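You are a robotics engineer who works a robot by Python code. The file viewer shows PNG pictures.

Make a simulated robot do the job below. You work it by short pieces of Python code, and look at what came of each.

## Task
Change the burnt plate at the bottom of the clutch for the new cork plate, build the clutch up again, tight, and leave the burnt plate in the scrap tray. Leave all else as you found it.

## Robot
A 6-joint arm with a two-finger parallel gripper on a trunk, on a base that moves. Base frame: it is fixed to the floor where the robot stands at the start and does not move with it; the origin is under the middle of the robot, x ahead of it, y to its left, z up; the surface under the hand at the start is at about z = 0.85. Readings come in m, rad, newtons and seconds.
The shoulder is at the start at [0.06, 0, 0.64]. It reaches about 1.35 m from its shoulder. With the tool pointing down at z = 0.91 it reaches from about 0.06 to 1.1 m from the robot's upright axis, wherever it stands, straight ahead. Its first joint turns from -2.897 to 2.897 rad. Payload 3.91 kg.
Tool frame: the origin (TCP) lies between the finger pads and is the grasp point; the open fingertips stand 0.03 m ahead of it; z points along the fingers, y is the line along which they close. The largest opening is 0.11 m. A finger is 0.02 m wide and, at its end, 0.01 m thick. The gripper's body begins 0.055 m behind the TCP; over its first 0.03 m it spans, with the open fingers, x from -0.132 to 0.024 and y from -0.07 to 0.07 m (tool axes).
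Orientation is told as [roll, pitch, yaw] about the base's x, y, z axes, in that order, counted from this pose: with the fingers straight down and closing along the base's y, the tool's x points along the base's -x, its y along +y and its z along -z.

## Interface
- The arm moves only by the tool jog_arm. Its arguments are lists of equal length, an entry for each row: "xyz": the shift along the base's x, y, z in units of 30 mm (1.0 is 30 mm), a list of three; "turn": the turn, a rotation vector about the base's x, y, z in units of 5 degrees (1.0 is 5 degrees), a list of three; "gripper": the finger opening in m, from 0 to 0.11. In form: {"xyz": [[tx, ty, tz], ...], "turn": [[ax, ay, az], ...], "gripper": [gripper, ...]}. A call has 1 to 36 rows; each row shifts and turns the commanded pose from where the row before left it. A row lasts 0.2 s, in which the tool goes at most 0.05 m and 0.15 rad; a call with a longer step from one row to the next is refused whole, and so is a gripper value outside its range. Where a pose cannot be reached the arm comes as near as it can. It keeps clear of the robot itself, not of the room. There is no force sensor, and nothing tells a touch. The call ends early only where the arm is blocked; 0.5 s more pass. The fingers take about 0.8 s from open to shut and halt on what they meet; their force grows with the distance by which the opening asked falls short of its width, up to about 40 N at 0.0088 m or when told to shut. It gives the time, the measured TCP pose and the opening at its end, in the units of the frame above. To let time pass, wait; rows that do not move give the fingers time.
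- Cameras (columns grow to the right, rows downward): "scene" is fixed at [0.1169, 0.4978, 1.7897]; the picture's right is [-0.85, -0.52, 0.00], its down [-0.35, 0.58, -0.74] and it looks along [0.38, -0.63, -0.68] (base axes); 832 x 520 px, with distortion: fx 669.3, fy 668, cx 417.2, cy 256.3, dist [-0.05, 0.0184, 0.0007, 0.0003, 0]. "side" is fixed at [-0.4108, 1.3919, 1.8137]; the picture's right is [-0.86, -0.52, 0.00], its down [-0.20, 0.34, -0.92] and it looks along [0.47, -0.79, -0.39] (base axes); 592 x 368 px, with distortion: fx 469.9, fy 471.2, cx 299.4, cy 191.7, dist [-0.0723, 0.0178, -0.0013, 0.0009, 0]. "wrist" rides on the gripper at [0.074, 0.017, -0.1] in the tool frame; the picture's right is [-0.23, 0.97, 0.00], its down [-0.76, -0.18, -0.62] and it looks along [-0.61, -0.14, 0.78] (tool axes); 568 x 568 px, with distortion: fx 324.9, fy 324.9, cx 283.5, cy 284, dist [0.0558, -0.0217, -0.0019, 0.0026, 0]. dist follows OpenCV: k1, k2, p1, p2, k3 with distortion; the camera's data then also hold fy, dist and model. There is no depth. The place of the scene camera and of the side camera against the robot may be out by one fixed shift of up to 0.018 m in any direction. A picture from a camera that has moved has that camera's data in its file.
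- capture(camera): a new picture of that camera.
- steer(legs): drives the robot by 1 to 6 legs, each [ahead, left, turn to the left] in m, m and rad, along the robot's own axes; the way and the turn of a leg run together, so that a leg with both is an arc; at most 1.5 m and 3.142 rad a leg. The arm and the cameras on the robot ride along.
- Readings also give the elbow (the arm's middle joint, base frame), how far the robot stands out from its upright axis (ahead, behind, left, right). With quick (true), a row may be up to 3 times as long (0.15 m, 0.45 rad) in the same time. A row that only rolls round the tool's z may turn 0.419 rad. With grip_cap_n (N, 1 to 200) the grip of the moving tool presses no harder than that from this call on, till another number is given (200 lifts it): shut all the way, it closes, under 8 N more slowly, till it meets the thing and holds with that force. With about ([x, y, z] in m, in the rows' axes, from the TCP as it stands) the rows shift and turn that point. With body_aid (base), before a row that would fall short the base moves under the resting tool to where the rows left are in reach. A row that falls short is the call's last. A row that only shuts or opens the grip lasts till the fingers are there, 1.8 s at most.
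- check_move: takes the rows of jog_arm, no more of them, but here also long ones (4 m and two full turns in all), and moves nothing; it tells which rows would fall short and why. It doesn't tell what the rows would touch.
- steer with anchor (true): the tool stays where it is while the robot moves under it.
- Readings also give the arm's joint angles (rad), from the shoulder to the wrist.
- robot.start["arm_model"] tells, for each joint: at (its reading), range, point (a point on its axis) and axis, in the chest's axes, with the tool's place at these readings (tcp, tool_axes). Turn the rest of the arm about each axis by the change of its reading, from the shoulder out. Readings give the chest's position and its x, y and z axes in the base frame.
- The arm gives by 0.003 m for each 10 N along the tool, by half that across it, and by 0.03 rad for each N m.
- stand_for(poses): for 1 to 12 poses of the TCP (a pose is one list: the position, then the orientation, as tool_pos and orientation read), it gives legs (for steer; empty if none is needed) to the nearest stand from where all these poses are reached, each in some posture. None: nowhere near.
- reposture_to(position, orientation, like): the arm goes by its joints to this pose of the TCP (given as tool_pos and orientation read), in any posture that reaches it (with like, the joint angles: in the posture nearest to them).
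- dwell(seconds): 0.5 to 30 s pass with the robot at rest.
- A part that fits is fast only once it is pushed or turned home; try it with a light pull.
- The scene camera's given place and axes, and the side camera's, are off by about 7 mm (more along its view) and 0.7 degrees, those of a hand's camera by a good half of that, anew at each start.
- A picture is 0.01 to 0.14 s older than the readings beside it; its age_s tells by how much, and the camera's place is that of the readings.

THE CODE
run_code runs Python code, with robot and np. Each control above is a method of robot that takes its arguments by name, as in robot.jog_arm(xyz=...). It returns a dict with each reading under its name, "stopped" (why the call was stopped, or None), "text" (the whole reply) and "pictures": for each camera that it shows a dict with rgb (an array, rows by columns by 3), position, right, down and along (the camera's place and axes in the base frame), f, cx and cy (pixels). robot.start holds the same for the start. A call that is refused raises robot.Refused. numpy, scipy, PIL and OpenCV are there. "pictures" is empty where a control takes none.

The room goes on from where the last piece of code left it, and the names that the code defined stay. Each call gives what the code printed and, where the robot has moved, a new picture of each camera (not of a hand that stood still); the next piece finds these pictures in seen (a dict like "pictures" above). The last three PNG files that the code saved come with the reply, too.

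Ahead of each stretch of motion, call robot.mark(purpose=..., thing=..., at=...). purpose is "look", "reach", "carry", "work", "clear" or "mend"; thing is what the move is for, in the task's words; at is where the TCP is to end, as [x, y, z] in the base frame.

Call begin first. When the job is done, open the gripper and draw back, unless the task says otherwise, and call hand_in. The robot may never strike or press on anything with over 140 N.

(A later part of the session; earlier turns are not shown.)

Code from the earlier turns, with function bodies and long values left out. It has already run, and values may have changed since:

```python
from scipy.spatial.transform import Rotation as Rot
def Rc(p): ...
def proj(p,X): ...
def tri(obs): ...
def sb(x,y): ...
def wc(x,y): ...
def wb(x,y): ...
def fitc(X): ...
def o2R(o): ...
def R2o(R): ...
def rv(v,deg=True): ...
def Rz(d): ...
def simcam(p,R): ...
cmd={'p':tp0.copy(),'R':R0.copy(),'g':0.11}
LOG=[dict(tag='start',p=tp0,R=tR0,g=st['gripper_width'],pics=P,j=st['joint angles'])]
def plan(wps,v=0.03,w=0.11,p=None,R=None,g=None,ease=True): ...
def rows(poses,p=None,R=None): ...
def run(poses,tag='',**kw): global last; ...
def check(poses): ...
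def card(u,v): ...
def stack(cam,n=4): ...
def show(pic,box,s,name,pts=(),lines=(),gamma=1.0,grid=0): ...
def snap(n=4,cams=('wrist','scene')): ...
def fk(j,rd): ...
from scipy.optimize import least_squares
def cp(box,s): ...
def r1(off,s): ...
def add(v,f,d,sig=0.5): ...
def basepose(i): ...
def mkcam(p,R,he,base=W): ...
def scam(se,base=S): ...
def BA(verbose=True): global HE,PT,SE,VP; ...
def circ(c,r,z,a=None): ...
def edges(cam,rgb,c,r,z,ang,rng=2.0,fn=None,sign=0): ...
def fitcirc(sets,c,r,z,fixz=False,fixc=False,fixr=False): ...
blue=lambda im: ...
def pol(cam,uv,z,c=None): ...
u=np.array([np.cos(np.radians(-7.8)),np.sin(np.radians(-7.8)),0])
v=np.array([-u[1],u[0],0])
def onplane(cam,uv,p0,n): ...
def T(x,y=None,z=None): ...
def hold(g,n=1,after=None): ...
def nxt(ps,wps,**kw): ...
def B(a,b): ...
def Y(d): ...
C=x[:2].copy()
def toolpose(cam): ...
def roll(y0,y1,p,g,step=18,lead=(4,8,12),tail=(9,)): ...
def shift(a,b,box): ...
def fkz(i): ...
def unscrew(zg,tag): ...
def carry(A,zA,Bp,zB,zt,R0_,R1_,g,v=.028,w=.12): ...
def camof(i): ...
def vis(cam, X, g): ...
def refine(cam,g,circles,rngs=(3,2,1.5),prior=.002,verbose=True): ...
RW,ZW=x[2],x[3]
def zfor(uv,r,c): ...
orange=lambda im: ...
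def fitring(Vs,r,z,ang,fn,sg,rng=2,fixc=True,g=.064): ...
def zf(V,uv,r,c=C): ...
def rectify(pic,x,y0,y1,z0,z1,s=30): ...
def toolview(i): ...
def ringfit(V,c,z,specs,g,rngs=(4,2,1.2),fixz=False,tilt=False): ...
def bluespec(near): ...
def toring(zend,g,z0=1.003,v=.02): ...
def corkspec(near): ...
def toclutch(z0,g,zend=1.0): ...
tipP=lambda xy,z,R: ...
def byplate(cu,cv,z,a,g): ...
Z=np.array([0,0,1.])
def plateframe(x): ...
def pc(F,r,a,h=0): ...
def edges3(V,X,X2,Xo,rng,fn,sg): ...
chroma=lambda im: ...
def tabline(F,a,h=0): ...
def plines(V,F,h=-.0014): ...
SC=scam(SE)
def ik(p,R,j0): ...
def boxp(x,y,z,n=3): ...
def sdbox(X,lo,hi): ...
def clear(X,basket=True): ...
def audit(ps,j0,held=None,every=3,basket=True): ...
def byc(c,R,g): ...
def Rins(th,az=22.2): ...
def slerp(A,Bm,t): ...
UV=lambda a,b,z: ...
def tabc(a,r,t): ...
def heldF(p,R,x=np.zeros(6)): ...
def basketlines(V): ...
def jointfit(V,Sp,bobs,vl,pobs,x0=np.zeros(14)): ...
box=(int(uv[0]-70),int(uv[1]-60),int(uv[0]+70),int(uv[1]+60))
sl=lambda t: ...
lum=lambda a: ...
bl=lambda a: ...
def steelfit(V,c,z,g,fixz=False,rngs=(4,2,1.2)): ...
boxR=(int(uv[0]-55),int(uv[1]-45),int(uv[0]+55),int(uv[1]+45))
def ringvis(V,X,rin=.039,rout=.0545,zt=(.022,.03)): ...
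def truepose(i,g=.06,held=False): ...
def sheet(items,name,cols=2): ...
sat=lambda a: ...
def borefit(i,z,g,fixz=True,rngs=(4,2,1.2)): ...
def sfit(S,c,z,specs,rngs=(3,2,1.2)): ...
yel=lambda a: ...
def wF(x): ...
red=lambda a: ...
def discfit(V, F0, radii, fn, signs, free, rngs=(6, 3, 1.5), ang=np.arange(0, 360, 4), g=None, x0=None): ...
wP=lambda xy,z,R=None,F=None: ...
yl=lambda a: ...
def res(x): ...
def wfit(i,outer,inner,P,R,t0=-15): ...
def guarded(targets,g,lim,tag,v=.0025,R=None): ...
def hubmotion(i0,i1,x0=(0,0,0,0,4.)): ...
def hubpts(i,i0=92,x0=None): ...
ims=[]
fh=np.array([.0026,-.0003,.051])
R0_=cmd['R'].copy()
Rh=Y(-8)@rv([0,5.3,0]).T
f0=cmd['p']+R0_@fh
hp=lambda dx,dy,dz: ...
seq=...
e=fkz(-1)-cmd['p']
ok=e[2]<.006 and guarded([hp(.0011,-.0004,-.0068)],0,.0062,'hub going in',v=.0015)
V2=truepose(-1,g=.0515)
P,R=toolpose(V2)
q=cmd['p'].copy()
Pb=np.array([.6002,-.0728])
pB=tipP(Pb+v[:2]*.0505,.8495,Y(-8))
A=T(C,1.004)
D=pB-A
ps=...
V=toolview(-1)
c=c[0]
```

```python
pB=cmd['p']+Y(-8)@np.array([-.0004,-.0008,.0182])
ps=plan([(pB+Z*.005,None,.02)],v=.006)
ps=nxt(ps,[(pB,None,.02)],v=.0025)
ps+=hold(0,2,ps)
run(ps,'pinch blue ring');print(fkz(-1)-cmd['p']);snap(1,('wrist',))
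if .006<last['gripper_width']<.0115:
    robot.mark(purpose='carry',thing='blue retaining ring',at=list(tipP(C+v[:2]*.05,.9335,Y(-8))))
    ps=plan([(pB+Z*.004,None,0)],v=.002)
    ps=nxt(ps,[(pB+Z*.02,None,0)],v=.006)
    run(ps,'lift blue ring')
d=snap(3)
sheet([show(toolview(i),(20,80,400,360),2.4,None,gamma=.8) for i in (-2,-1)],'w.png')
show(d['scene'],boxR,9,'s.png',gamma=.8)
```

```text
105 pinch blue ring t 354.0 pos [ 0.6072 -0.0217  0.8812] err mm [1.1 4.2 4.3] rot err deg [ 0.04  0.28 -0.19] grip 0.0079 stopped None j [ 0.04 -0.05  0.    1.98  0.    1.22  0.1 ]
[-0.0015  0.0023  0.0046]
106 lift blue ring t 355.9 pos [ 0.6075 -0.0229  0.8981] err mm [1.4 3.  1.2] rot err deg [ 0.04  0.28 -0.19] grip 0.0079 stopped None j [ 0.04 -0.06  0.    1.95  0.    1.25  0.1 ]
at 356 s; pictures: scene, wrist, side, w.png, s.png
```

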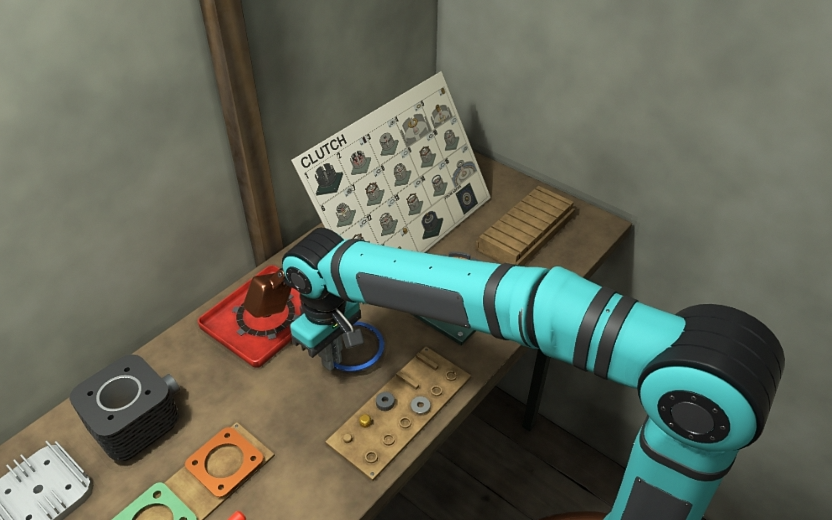

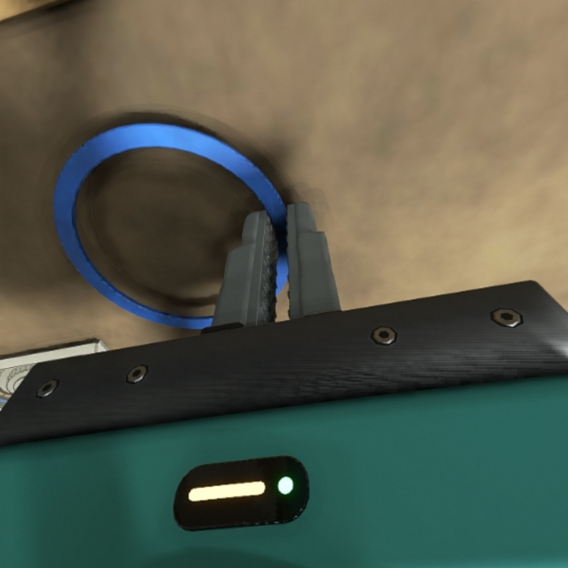

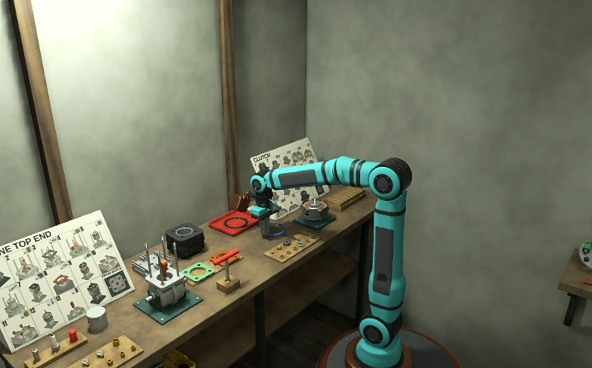

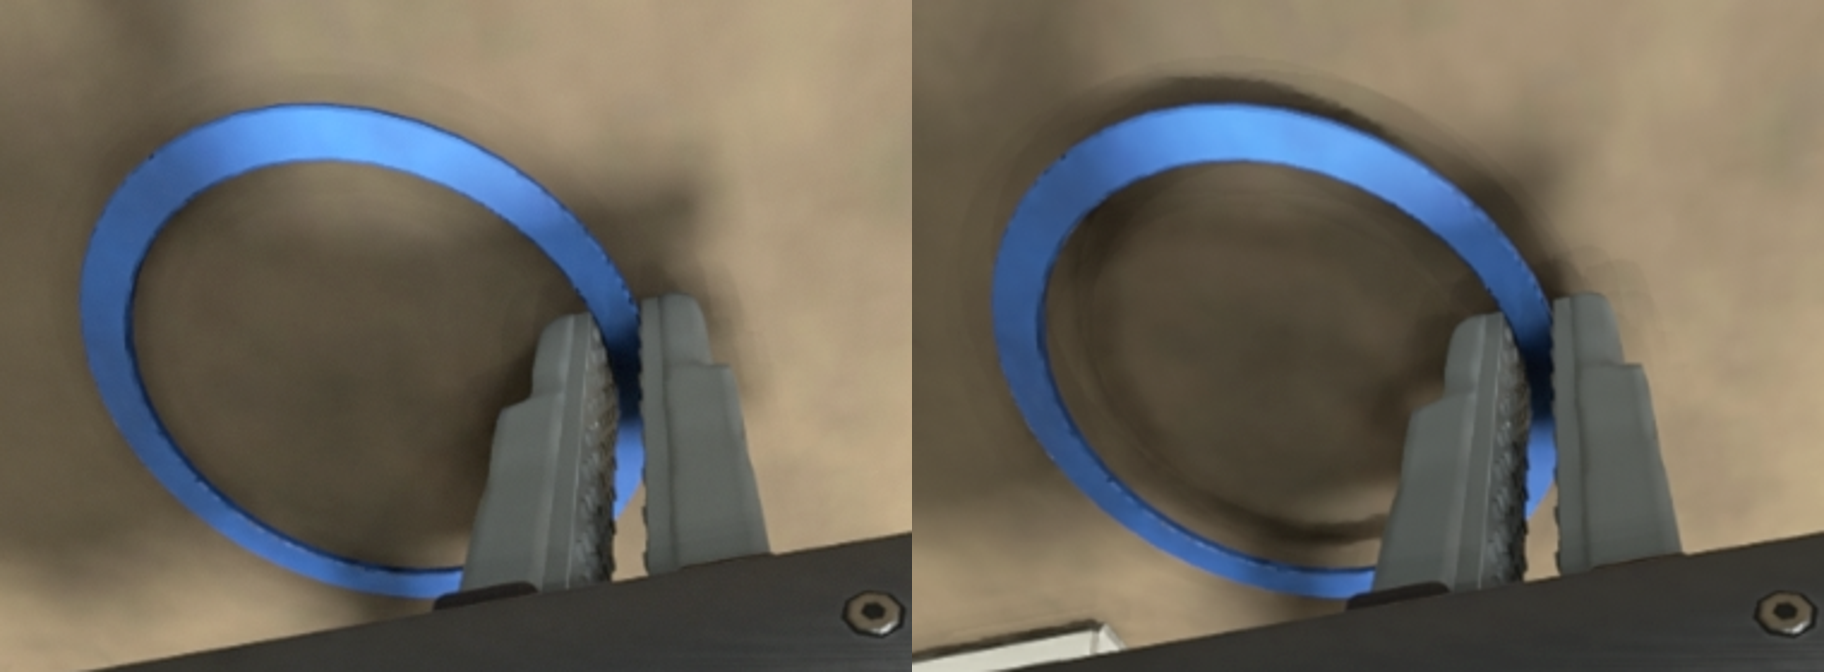

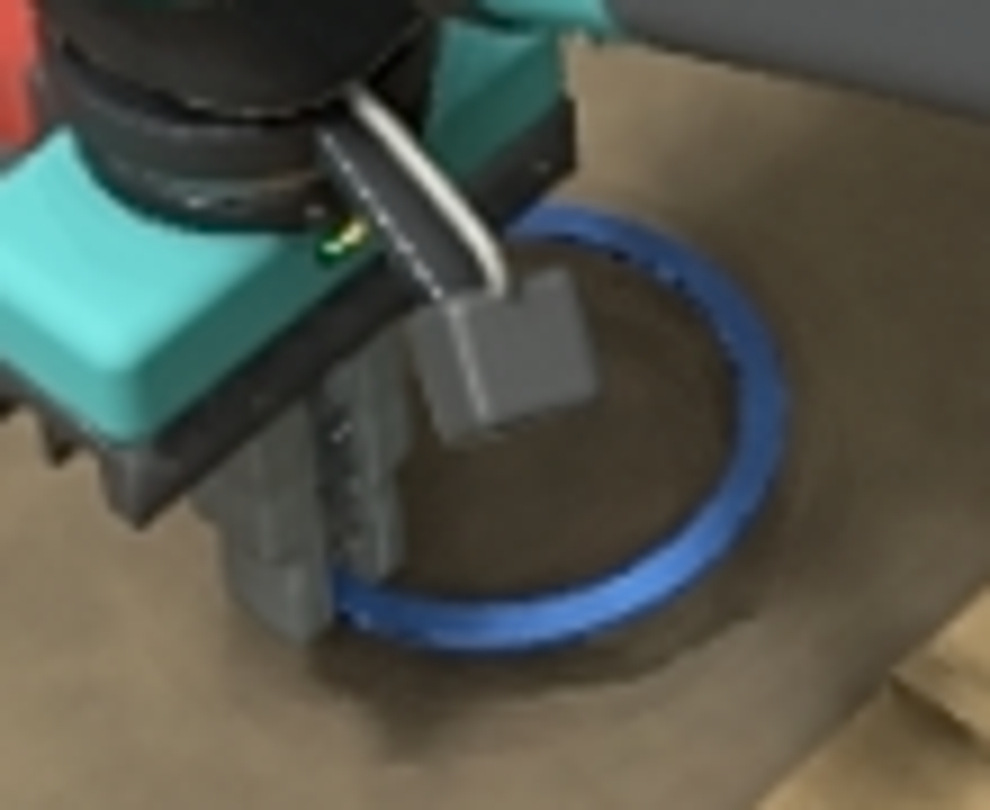

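```python
def bluefit(V,F0,g,free=(0,1,2,3,4),rngs=(3,2,1.2)):
    # near side: inner edge (top), far side: outer edge (top) - the edges that show no side wall
    x=np.r_[F0[0],0,0];FF=lambda x:(x[:3],F0[1]@rv([x[3],x[4],0],False));free=list(free)
    for rg in rngs:
        F=FF(x);sets=[]
        for r,sg in ((.0465,1),(.0545,-1)):
            a=np.arange(0,360,3.);X=pc(F,r,a);rad=X-F[0];toc=np.array(V['position'])-X
            facing=(rad*toc).sum(1)-(rad@F[1][:,2])*(toc@F[1][:,2])
            a=a[vis(V,X,g)&(facing*sg>-.0004)]
            e,n,ok,_=edges3(V,pc(F,r,a),pc(F,r,a+.5),pc(F,r+.001,a),rg,blue,sg);sets.append((r,e[ok]))
        def f(y):
            z=x.copy();z[free]=y;F=FF(z)
            return np.concatenate([np.linalg.norm(onplane(V,e,F[0],F[1][:,2])-F[0],axis=1)-r for r,e in sets])/.0002
        s=least_squares(f,x[free],loss='cauchy',x_scale=.001);x[free]=s.x
    print('ring',x[:3],np.degrees(x[3:]).round(2),'med',round(np.median(np.abs(s.fun))*.2,3),len(s.fun));return FF(x)
Fb=bluefit(toolview(105),(np.array([0,-.05,.0295]),np.eye(3)),.008)
Fb=bluefit(toolview(106),(np.array([0,-.05,.0295]),np.eye(3)),.008)
Fb1=bluefit(toolview(106),(np.array([0,-.05,.0295]),np.eye(3)),.008,free=(0,1,2))
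Rb=rv(u*2.5)@Y(-8)
print('far side z vs pinch',(Rb@[0,-.1,0])[2])
bP=lambda z,R=Rb,d=(0,0):T(np.r_[C+d,z]-R@Fb1[0])
A=cmd['p'].copy();E=bP(.975,Y(-8));D=E-A;D[2]=0
ps=plan([(A+D*.1+Z*.06,None,0),(E-D*.45+Z*.004,None,0),(E-D*.06+Z*.003,None,0),(bP(.965,slerp(Y(-8),Rb,.5)),slerp(Y(-8),Rb,.5),0)],v=.024)
ps=nxt(ps,[(bP(.944),Rb,0)],v=.007)
audit(ps,np.array(LOG[-1]['j']),every=30)
run(ps,'ring over basket');d=snap(4)
show(d['wrist'],(10,50,400,360),3.4,'w.png',gamma=.8)
show(d['scene'],box,7,'s.png',gamma=.8)
```

```text
ring [-0.0004 -0.0503  0.0295] [ 0.18 -0.26] med 0.04 83
ring [-0.0004 -0.0502  0.0293] [ 0.06 -0.12] med 0.044 83
ring [-0.0004 -0.0501  0.0291] [0. 0.] med 0.048 83
far side z vs pinch -0.0043619121621101195
0 [ 0.605 -0.029  0.905] [ 0.05 -0.06  1.94  0.    1.26  0.09] 
18 [ 0.511 -0.22   0.973] [ 0.47 -0.15  1.9   0.04  1.4  -0.34] 
max joint step 0.04 {'body': (np.float64(0.068), 'stud', 18), 'copper': (np.float64(0.042), 'card', 6), 'cam': (np.float64(0.093), 'board', 0), 'wrist': (np.float64(0.112), 'card', 0), 'fingers': (np.float64(0.012), 'basket', 18)}
107 ring over basket t 360.1 pos [ 0.512  -0.2169  0.9754] err mm [1.  3.  2.2] rot err deg [-0.08  0.12 -0.02] grip 0.0079 stopped None j [ 0.46 -0.15  0.    1.9   0.04  1.41 -0.33]
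at 360 s; pictures: scene, wrist, side, w.png, s.png
```

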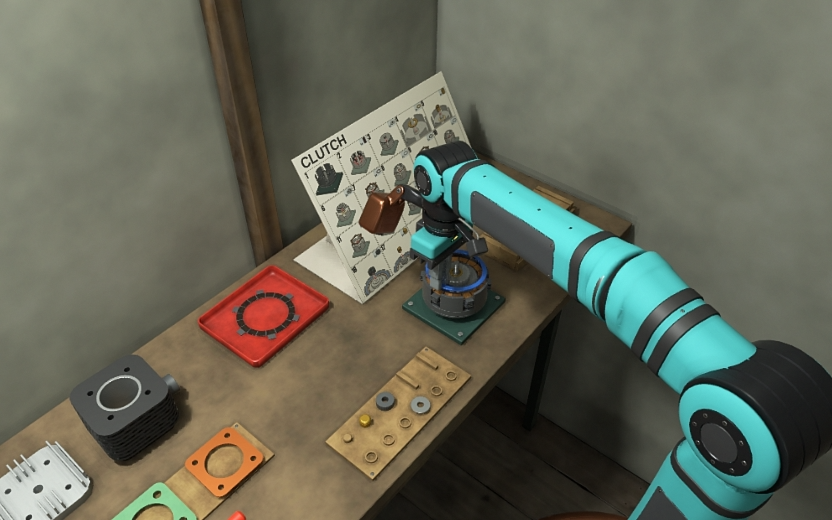

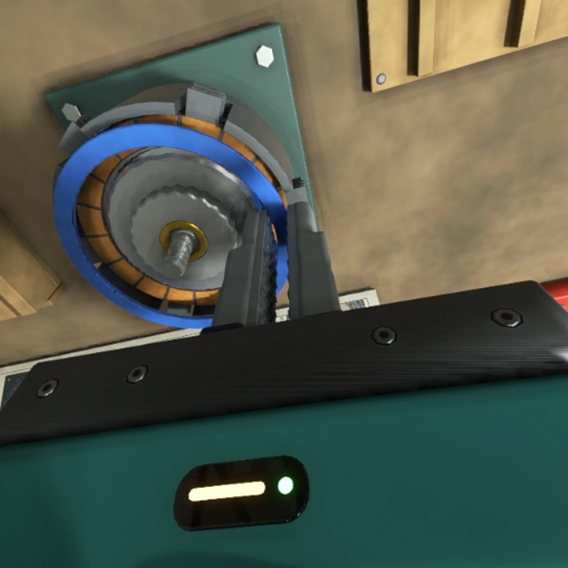

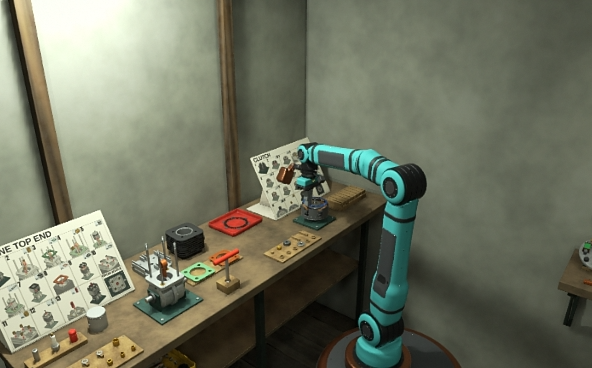

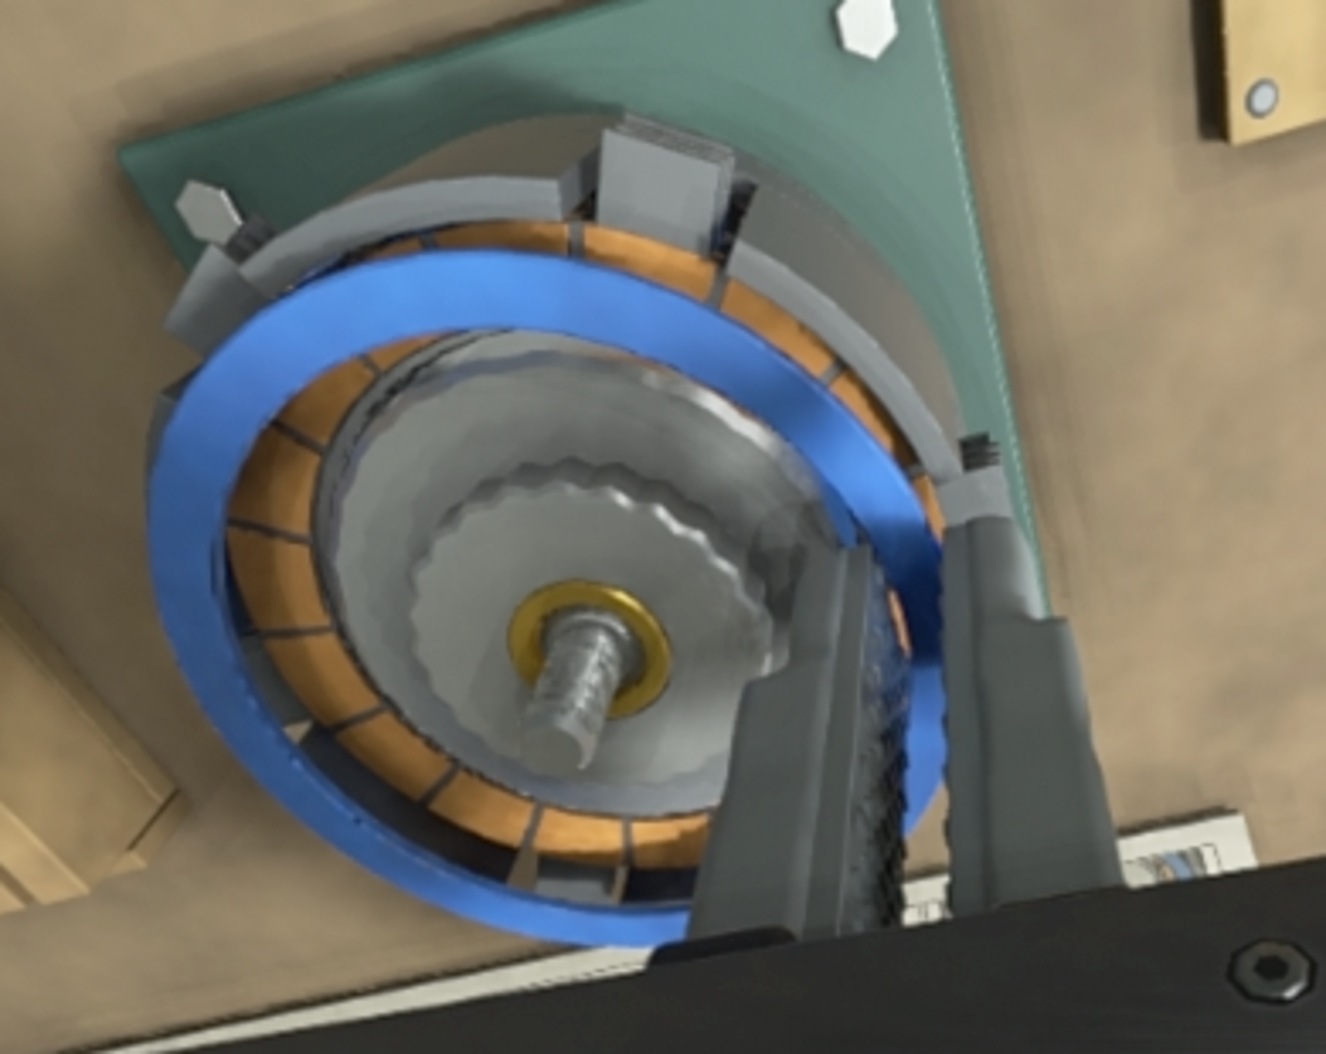

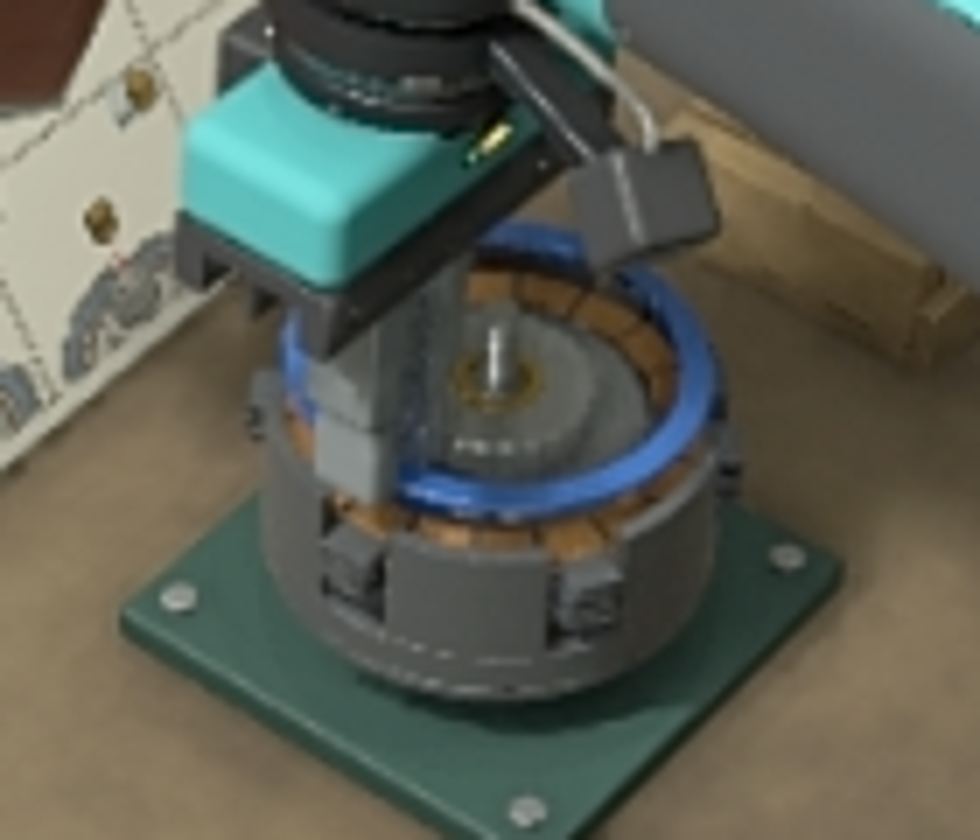

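```python
Cc=np.array([.5061,-.2662])
def pose2(i):
    V=camof(i)
    cs=[(C,RW,ZW,np.r_[np.arange(95,130,2.),np.arange(155,190,2.)],None,0),(Cc,.0423,.9257,np.arange(-125,-2,3.),orange,1),(C,.0552,ZW,np.arange(112,131,2.),orange,-1),(C,.0552,ZW,np.arange(154,166,2.),orange,-1)]
    return refine(V,.008,cs,rngs=(2.5,1.5,1.2))
V2=pose2(107);P,R=toolpose(V2);print(P,P-fkz(107),P-cmd['p'])
Fb2=bluefit(toolview(107),Fb1,.008)
print('ring-C',P+R@Fb1[0]-np.r_[C,0],P+R@Fb2[0]-np.r_[C,0],-(R@Fb2[1])[:,2])
V=toolview(107)
show(V2,(30,60,340,350),4.4,'w.png',gamma=.8,lines=basketlines(V2)+[proj(V2,circ(Cc,.0423,.9257))])
```

```text
refine shift mm [-0.21  0.01  2.62] n 84 med 0.09
[ 0.5122 -0.2172  0.9783] [0.0024 0.0003 0.0019] [0.0012 0.0027 0.0051]
ring [-0.0003 -0.0499  0.0292] [ 0.07 -0.19] med 0.044 83
ring-C [-0.0001  0.0003  0.9471] [-0.0001  0.0005  0.947 ] [-0.0066 -0.0396  0.9992]
at 360 s; pictures: w.png
```

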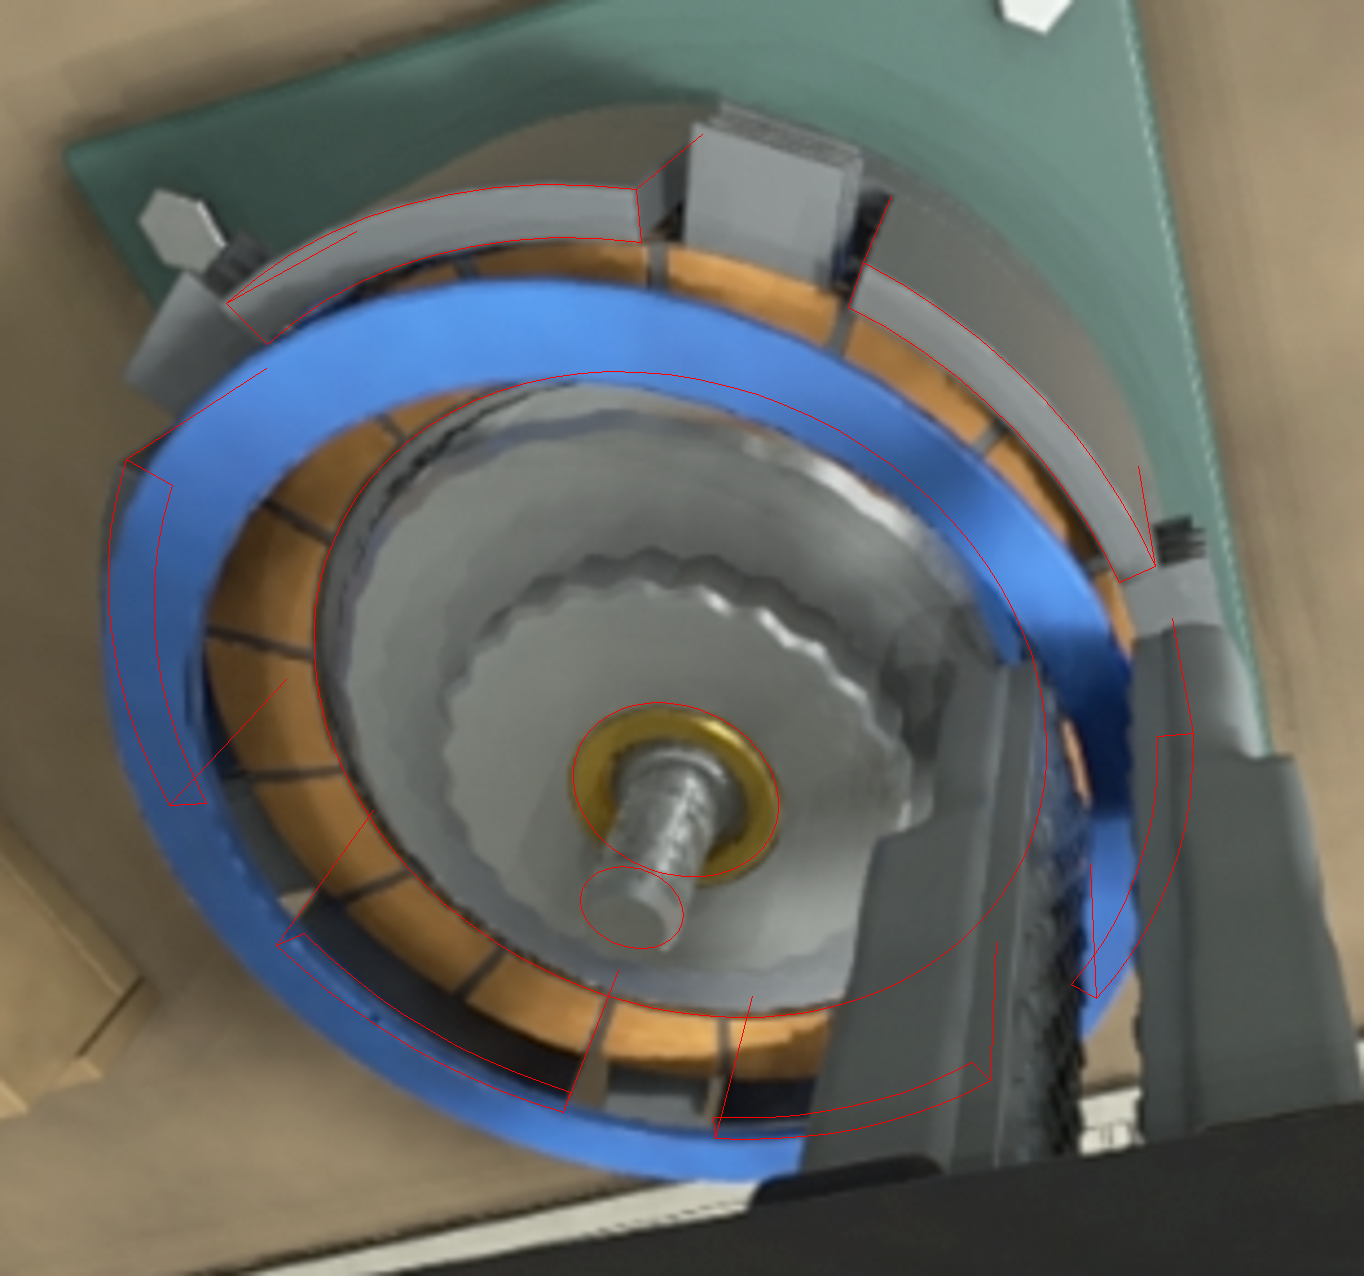

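```python
S=dict(SC,rgb=LOG[107]['pics']['scene']['rgb'])
ims=[]
for dz in (0,-.003):
    F=(P+R@Fb2[0]+[0,0,dz],R@Fb2[1])
    ims.append(show(S,(415,240,500,310),10,None,gamma=.8,lines=[proj(S,pc(F,r,np.arange(0,361,4))) for r in (.0465,.0545)]+[proj(S,circ(C,RW,ZW,np.arange(95,190,3)))]))
sheet(ims,'s.png')
V=camof(107)
for nm,cs in (('rim only',[(C,RW,ZW,np.r_[np.arange(95,130,2.),np.arange(155,190,2.)],None,0),(C,.0552,ZW,np.arange(112,131,2.),orange,-1)]),('rim+bush',[(C,RW,ZW,np.r_[np.arange(95,130,2.),np.arange(155,190,2.)],None,0),(C,.0113,.9385,np.arange(30,270,6.),yl,-1)])):
    P_=toolpose(refine(V,.008,cs,rngs=(2.5,1.5,1.2)))[0];print(nm,P_,P_-fkz(107))
for i in (45,47):
    P_=toolpose(refine(camof(i),.02,[(C,RW,ZW,np.r_[np.arange(95,130,2.),np.arange(155,190,2.)],None,0),(C,.0113,.938,np.arange(30,270,6.),yl,-1)][:1],rngs=(2.5,1.5,1.2)))[0];print(i,P_,P_-fkz(i),P_-LOG[i]['cp'])
print(np.degrees(Rot.from_matrix(basepose(107)[1]@Rb.T).as_rotvec()),np.degrees(Rot.from_matrix(fk(LOG[107]['j'],robot.start)[1]@Rb.T).as_rotvec()) if np.shape(fk(LOG[107]['j'],robot.start)[1])==(3,3) else '')
```

```text
refine shift mm [-0.   -0.63 -0.76] n 45 med 0.07
rim only [ 0.5124 -0.2178  0.9749] [ 0.0026 -0.0003 -0.0014]
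refine shift mm [-0.08 -0.24  1.58] n 71 med 0.09
rim+bush [ 0.5123 -0.2174  0.9772] [0.0025 0.0001 0.0009]
refine shift mm [ 0.24  0.47 -0.08] n 35 med 0.04
45 [ 0.5136 -0.2111  0.9939] [ 0.0018 -0.0002 -0.0022] [0.0016 0.0028 0.0024]
refine shift mm [-0.02 -0.28 -0.27] n 35 med 0.04
47 [ 0.5134 -0.2123  0.9712] [ 0.0028 -0.0006 -0.0021] [0.0016 0.0019 0.0021]
[-0.116   0.1445 -0.0681] [-0.092   0.0581 -0.0637]
at 360 s; pictures: s.png
```

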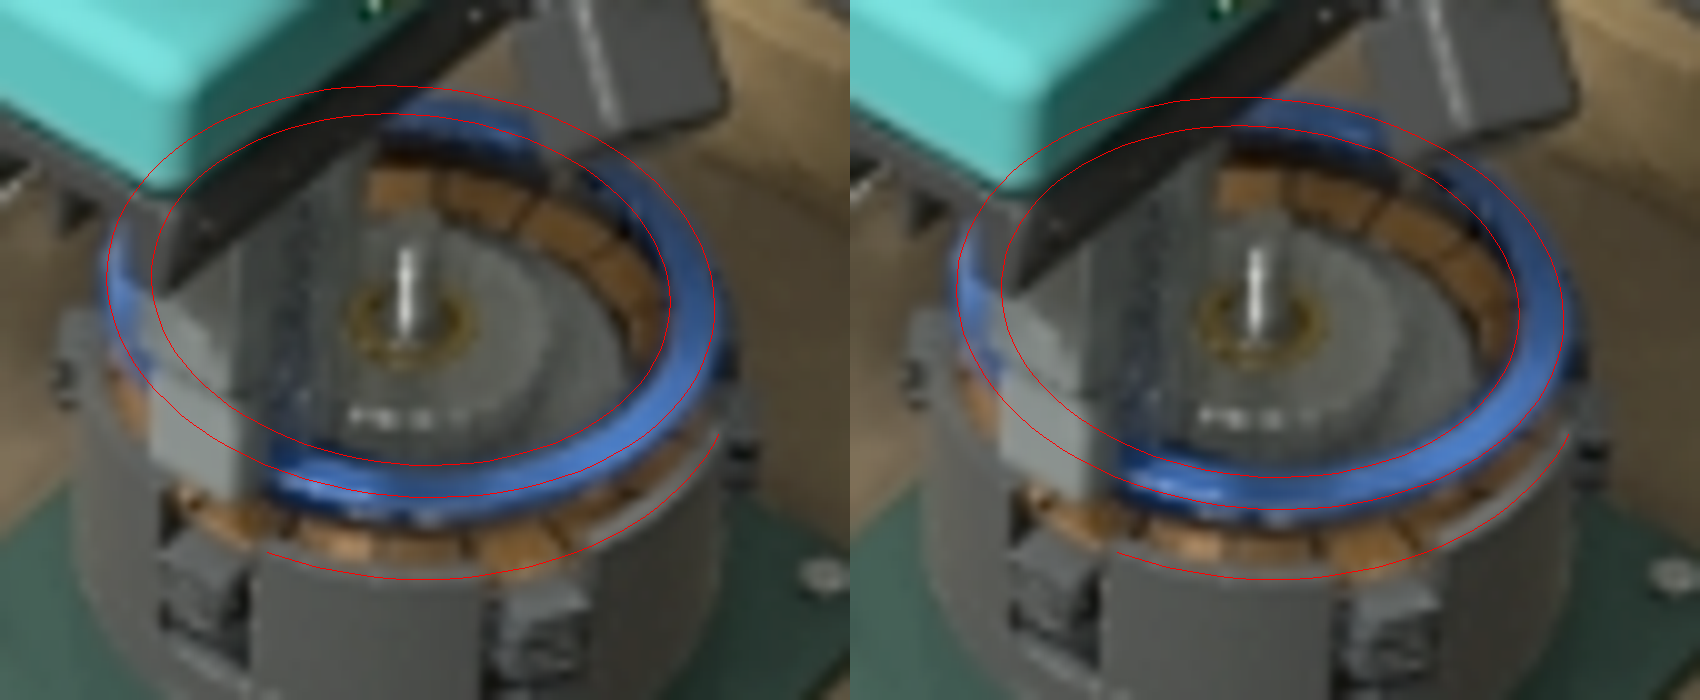

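```python
cs=[(C,RW,ZW,np.r_[np.arange(95,130,2.),np.arange(155,190,2.)],None,0),(C,.0552,ZW,np.arange(112,131,2.),orange,-1)]
V3=refine(camof(107),.008,cs,rngs=(2.5,1.5,1.2));P3,R3=toolpose(V3)
print('ring-C',P3+R3@Fb2[0]-np.r_[C,0])
print('cork',ringfit(V3,Cc,.9257,[(.0423,0,np.arange(-125,-2,3.),orange,1),(.0534,0,np.arange(-50,-15,2.),orange,-1)],.008,fixz=True,rngs=(4,2,1.2)))
show(V3,(30,60,340,350),4.4,'w.png',gamma=.8,lines=basketlines(V3)+[proj(V3,circ(Cc,.0423,.9257))])
sheet([show(LOG[i]['pics']['scene'],(415,250,500,320),10,None,gamma=.8) for i in (89,103,107,25)],'s.png')
```

```text
refine shift mm [-0.   -0.63 -0.76] n 45 med 0.07
ring-C [ 0.0001 -0.0002  0.9437]
cork (array([ 0.5045, -0.2643,  0.9257]), np.float64(0.112), 49)
at 360 s; pictures: w.png, s.png
```

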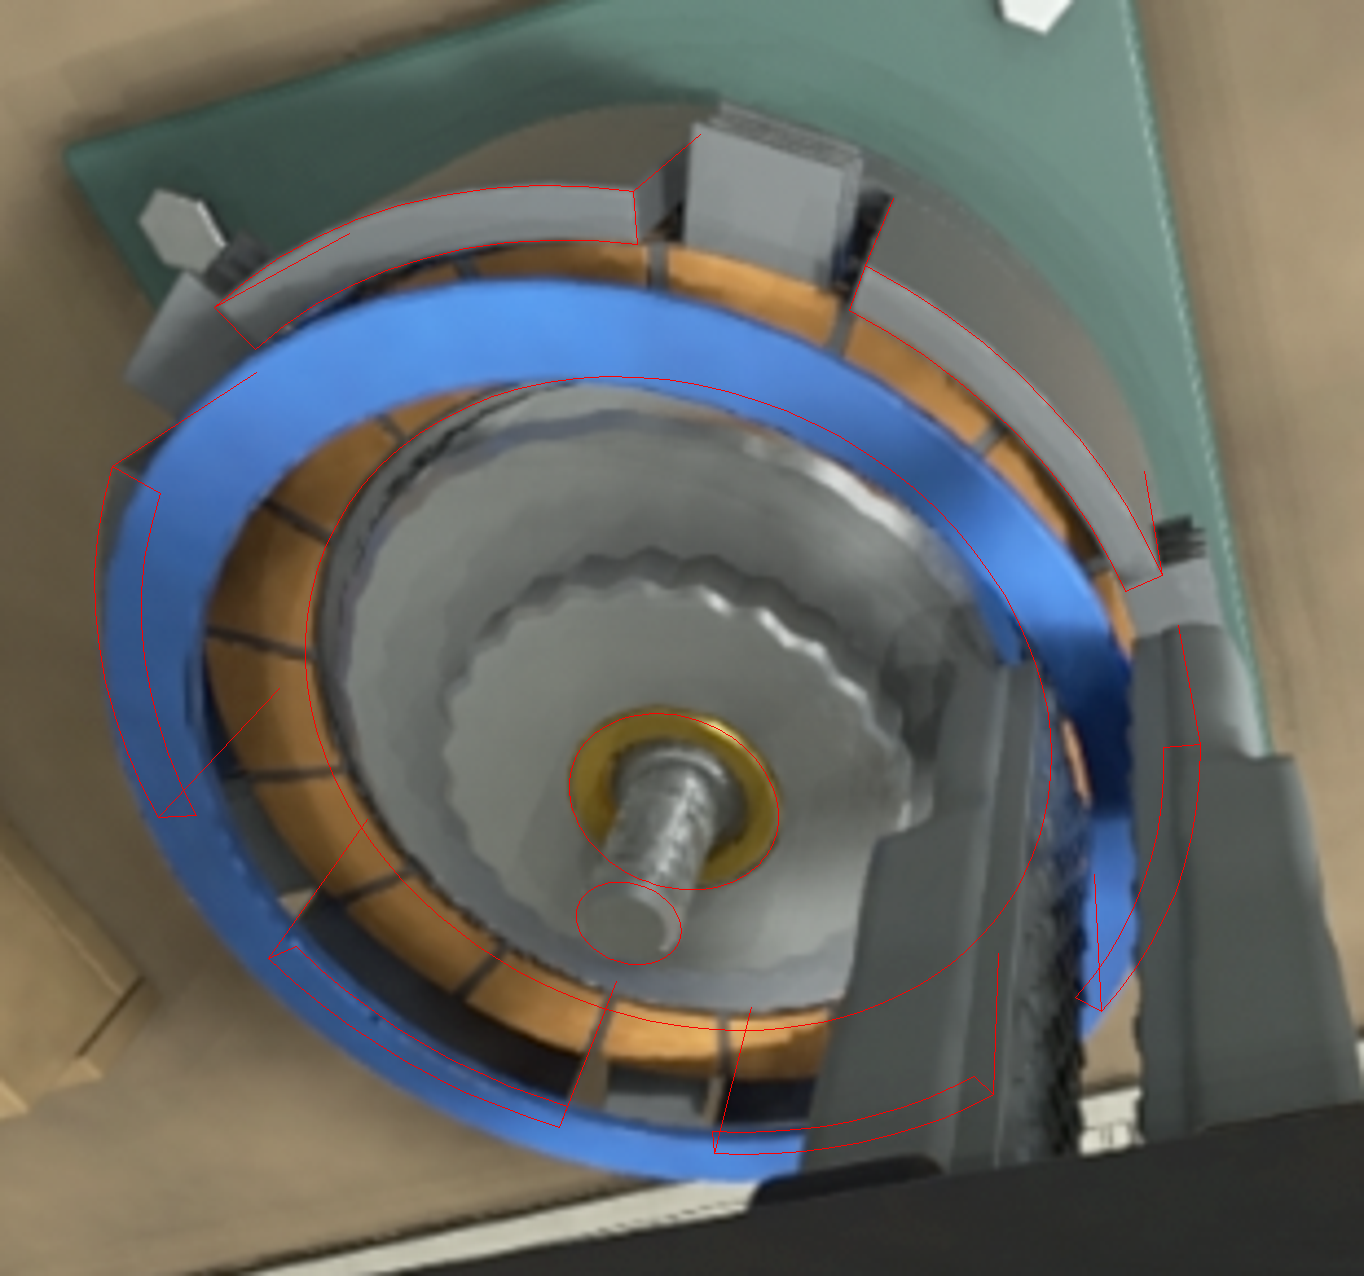

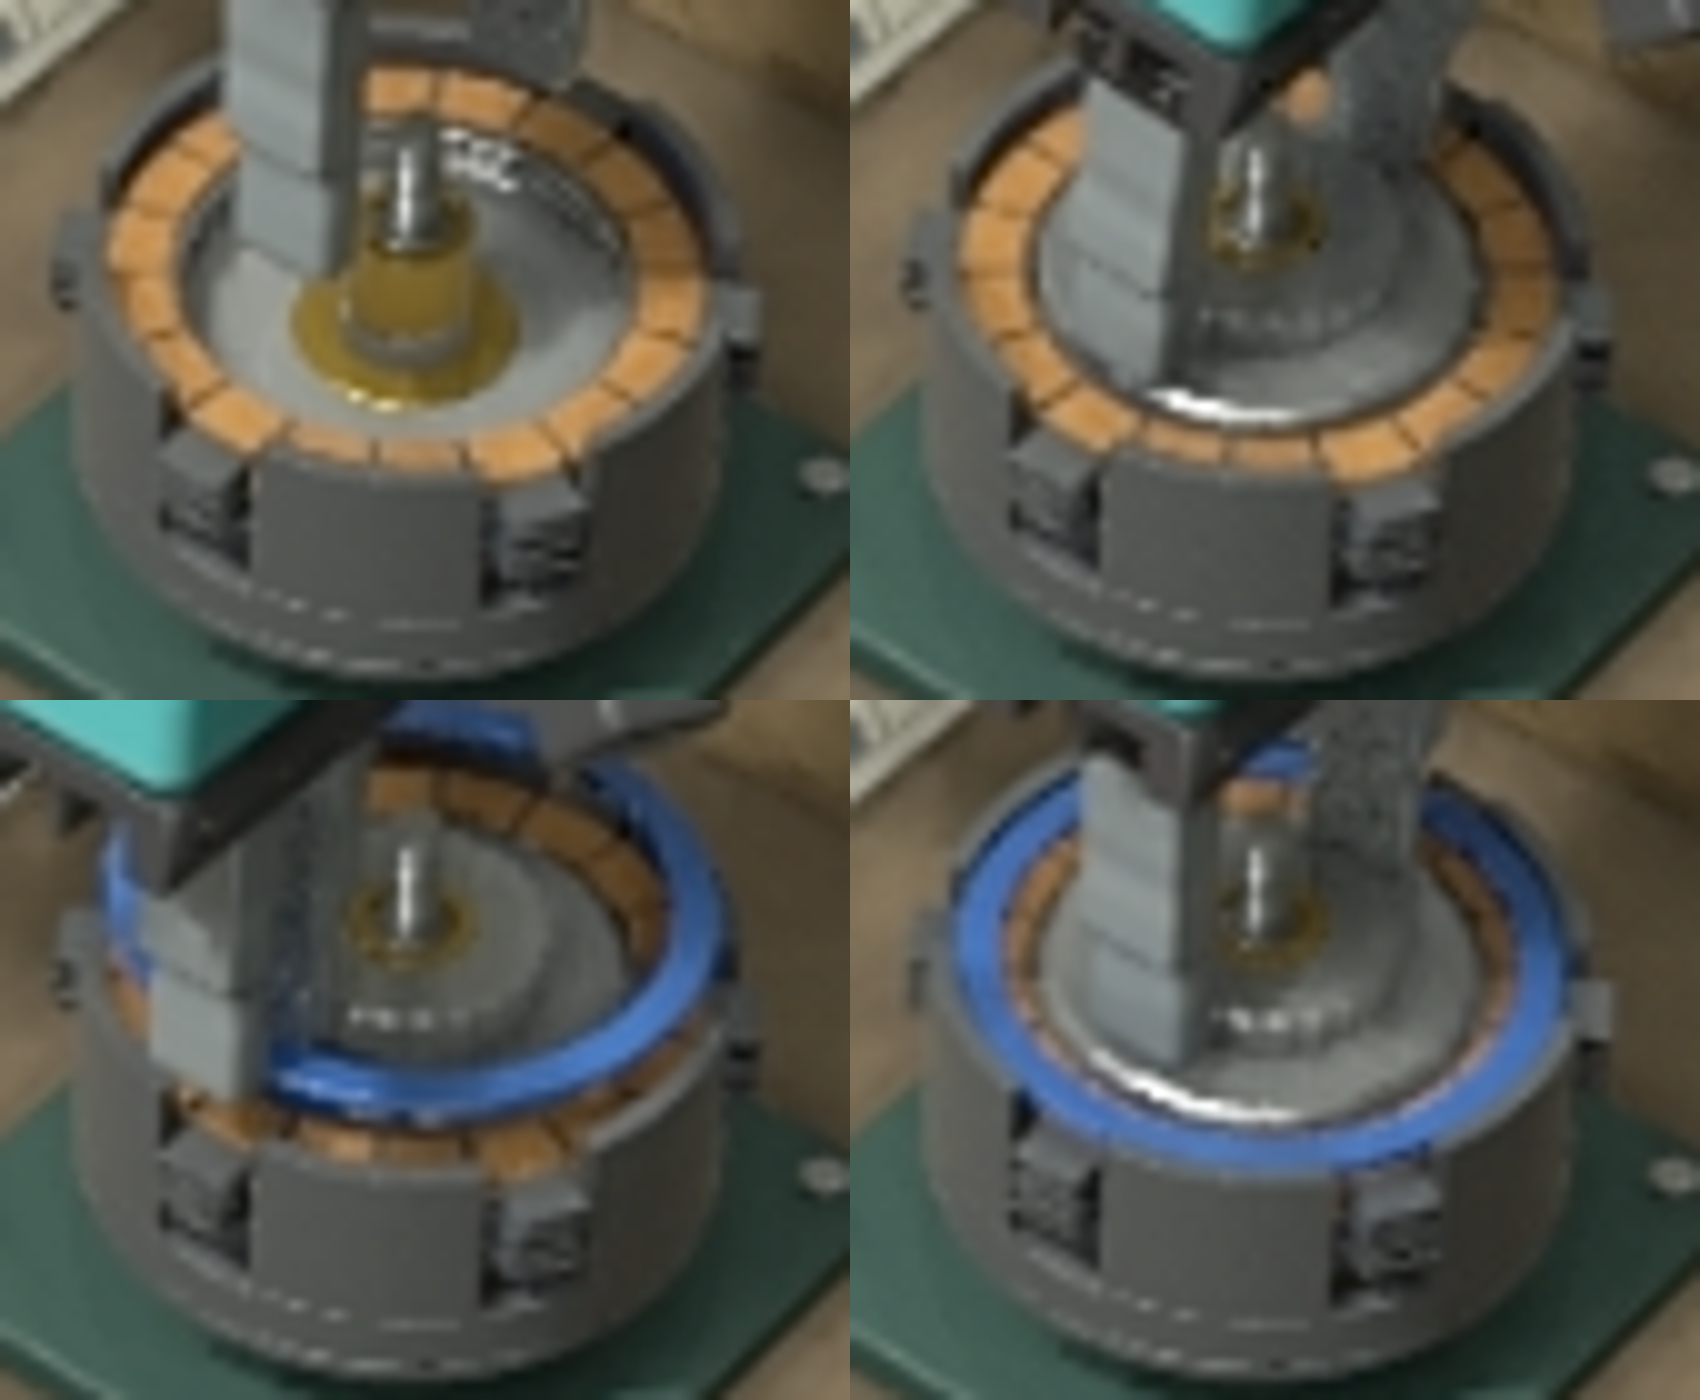

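```python
q=cmd['p']+[0,0,-.0105]
run(plan([(q,Rb,0)],v=.002),'ring in mouth');d=snap(4)
print(fkz(-1)-cmd['p'],fkz(-2)-LOG[-2]['cp'])
Fb3=bluefit(toolview(-1),Fb1,.008)
show(d['wrist'],(20,70,330,360),4.4,'w.png',gamma=.8)
show(d['scene'],(415,250,500,320),12,'s.png',gamma=.8)
```

```text
108 ring in mouth t 362.1 pos [ 0.5128 -0.2171  0.9649] err mm [1.8 2.8 2.2] rot err deg [-0.08  0.12 -0.02] grip 0.0079 stopped None j [ 0.46 -0.15  0.    1.92  0.04  1.39 -0.33]
[-0.0005  0.0026  0.0033] [-0.0012  0.0024  0.0031]
ring [-0.0004 -0.0503  0.0297] [ 0.27 -0.44] med 0.061 83
at 362 s; pictures: scene, wrist, side, w.png, s.png
```

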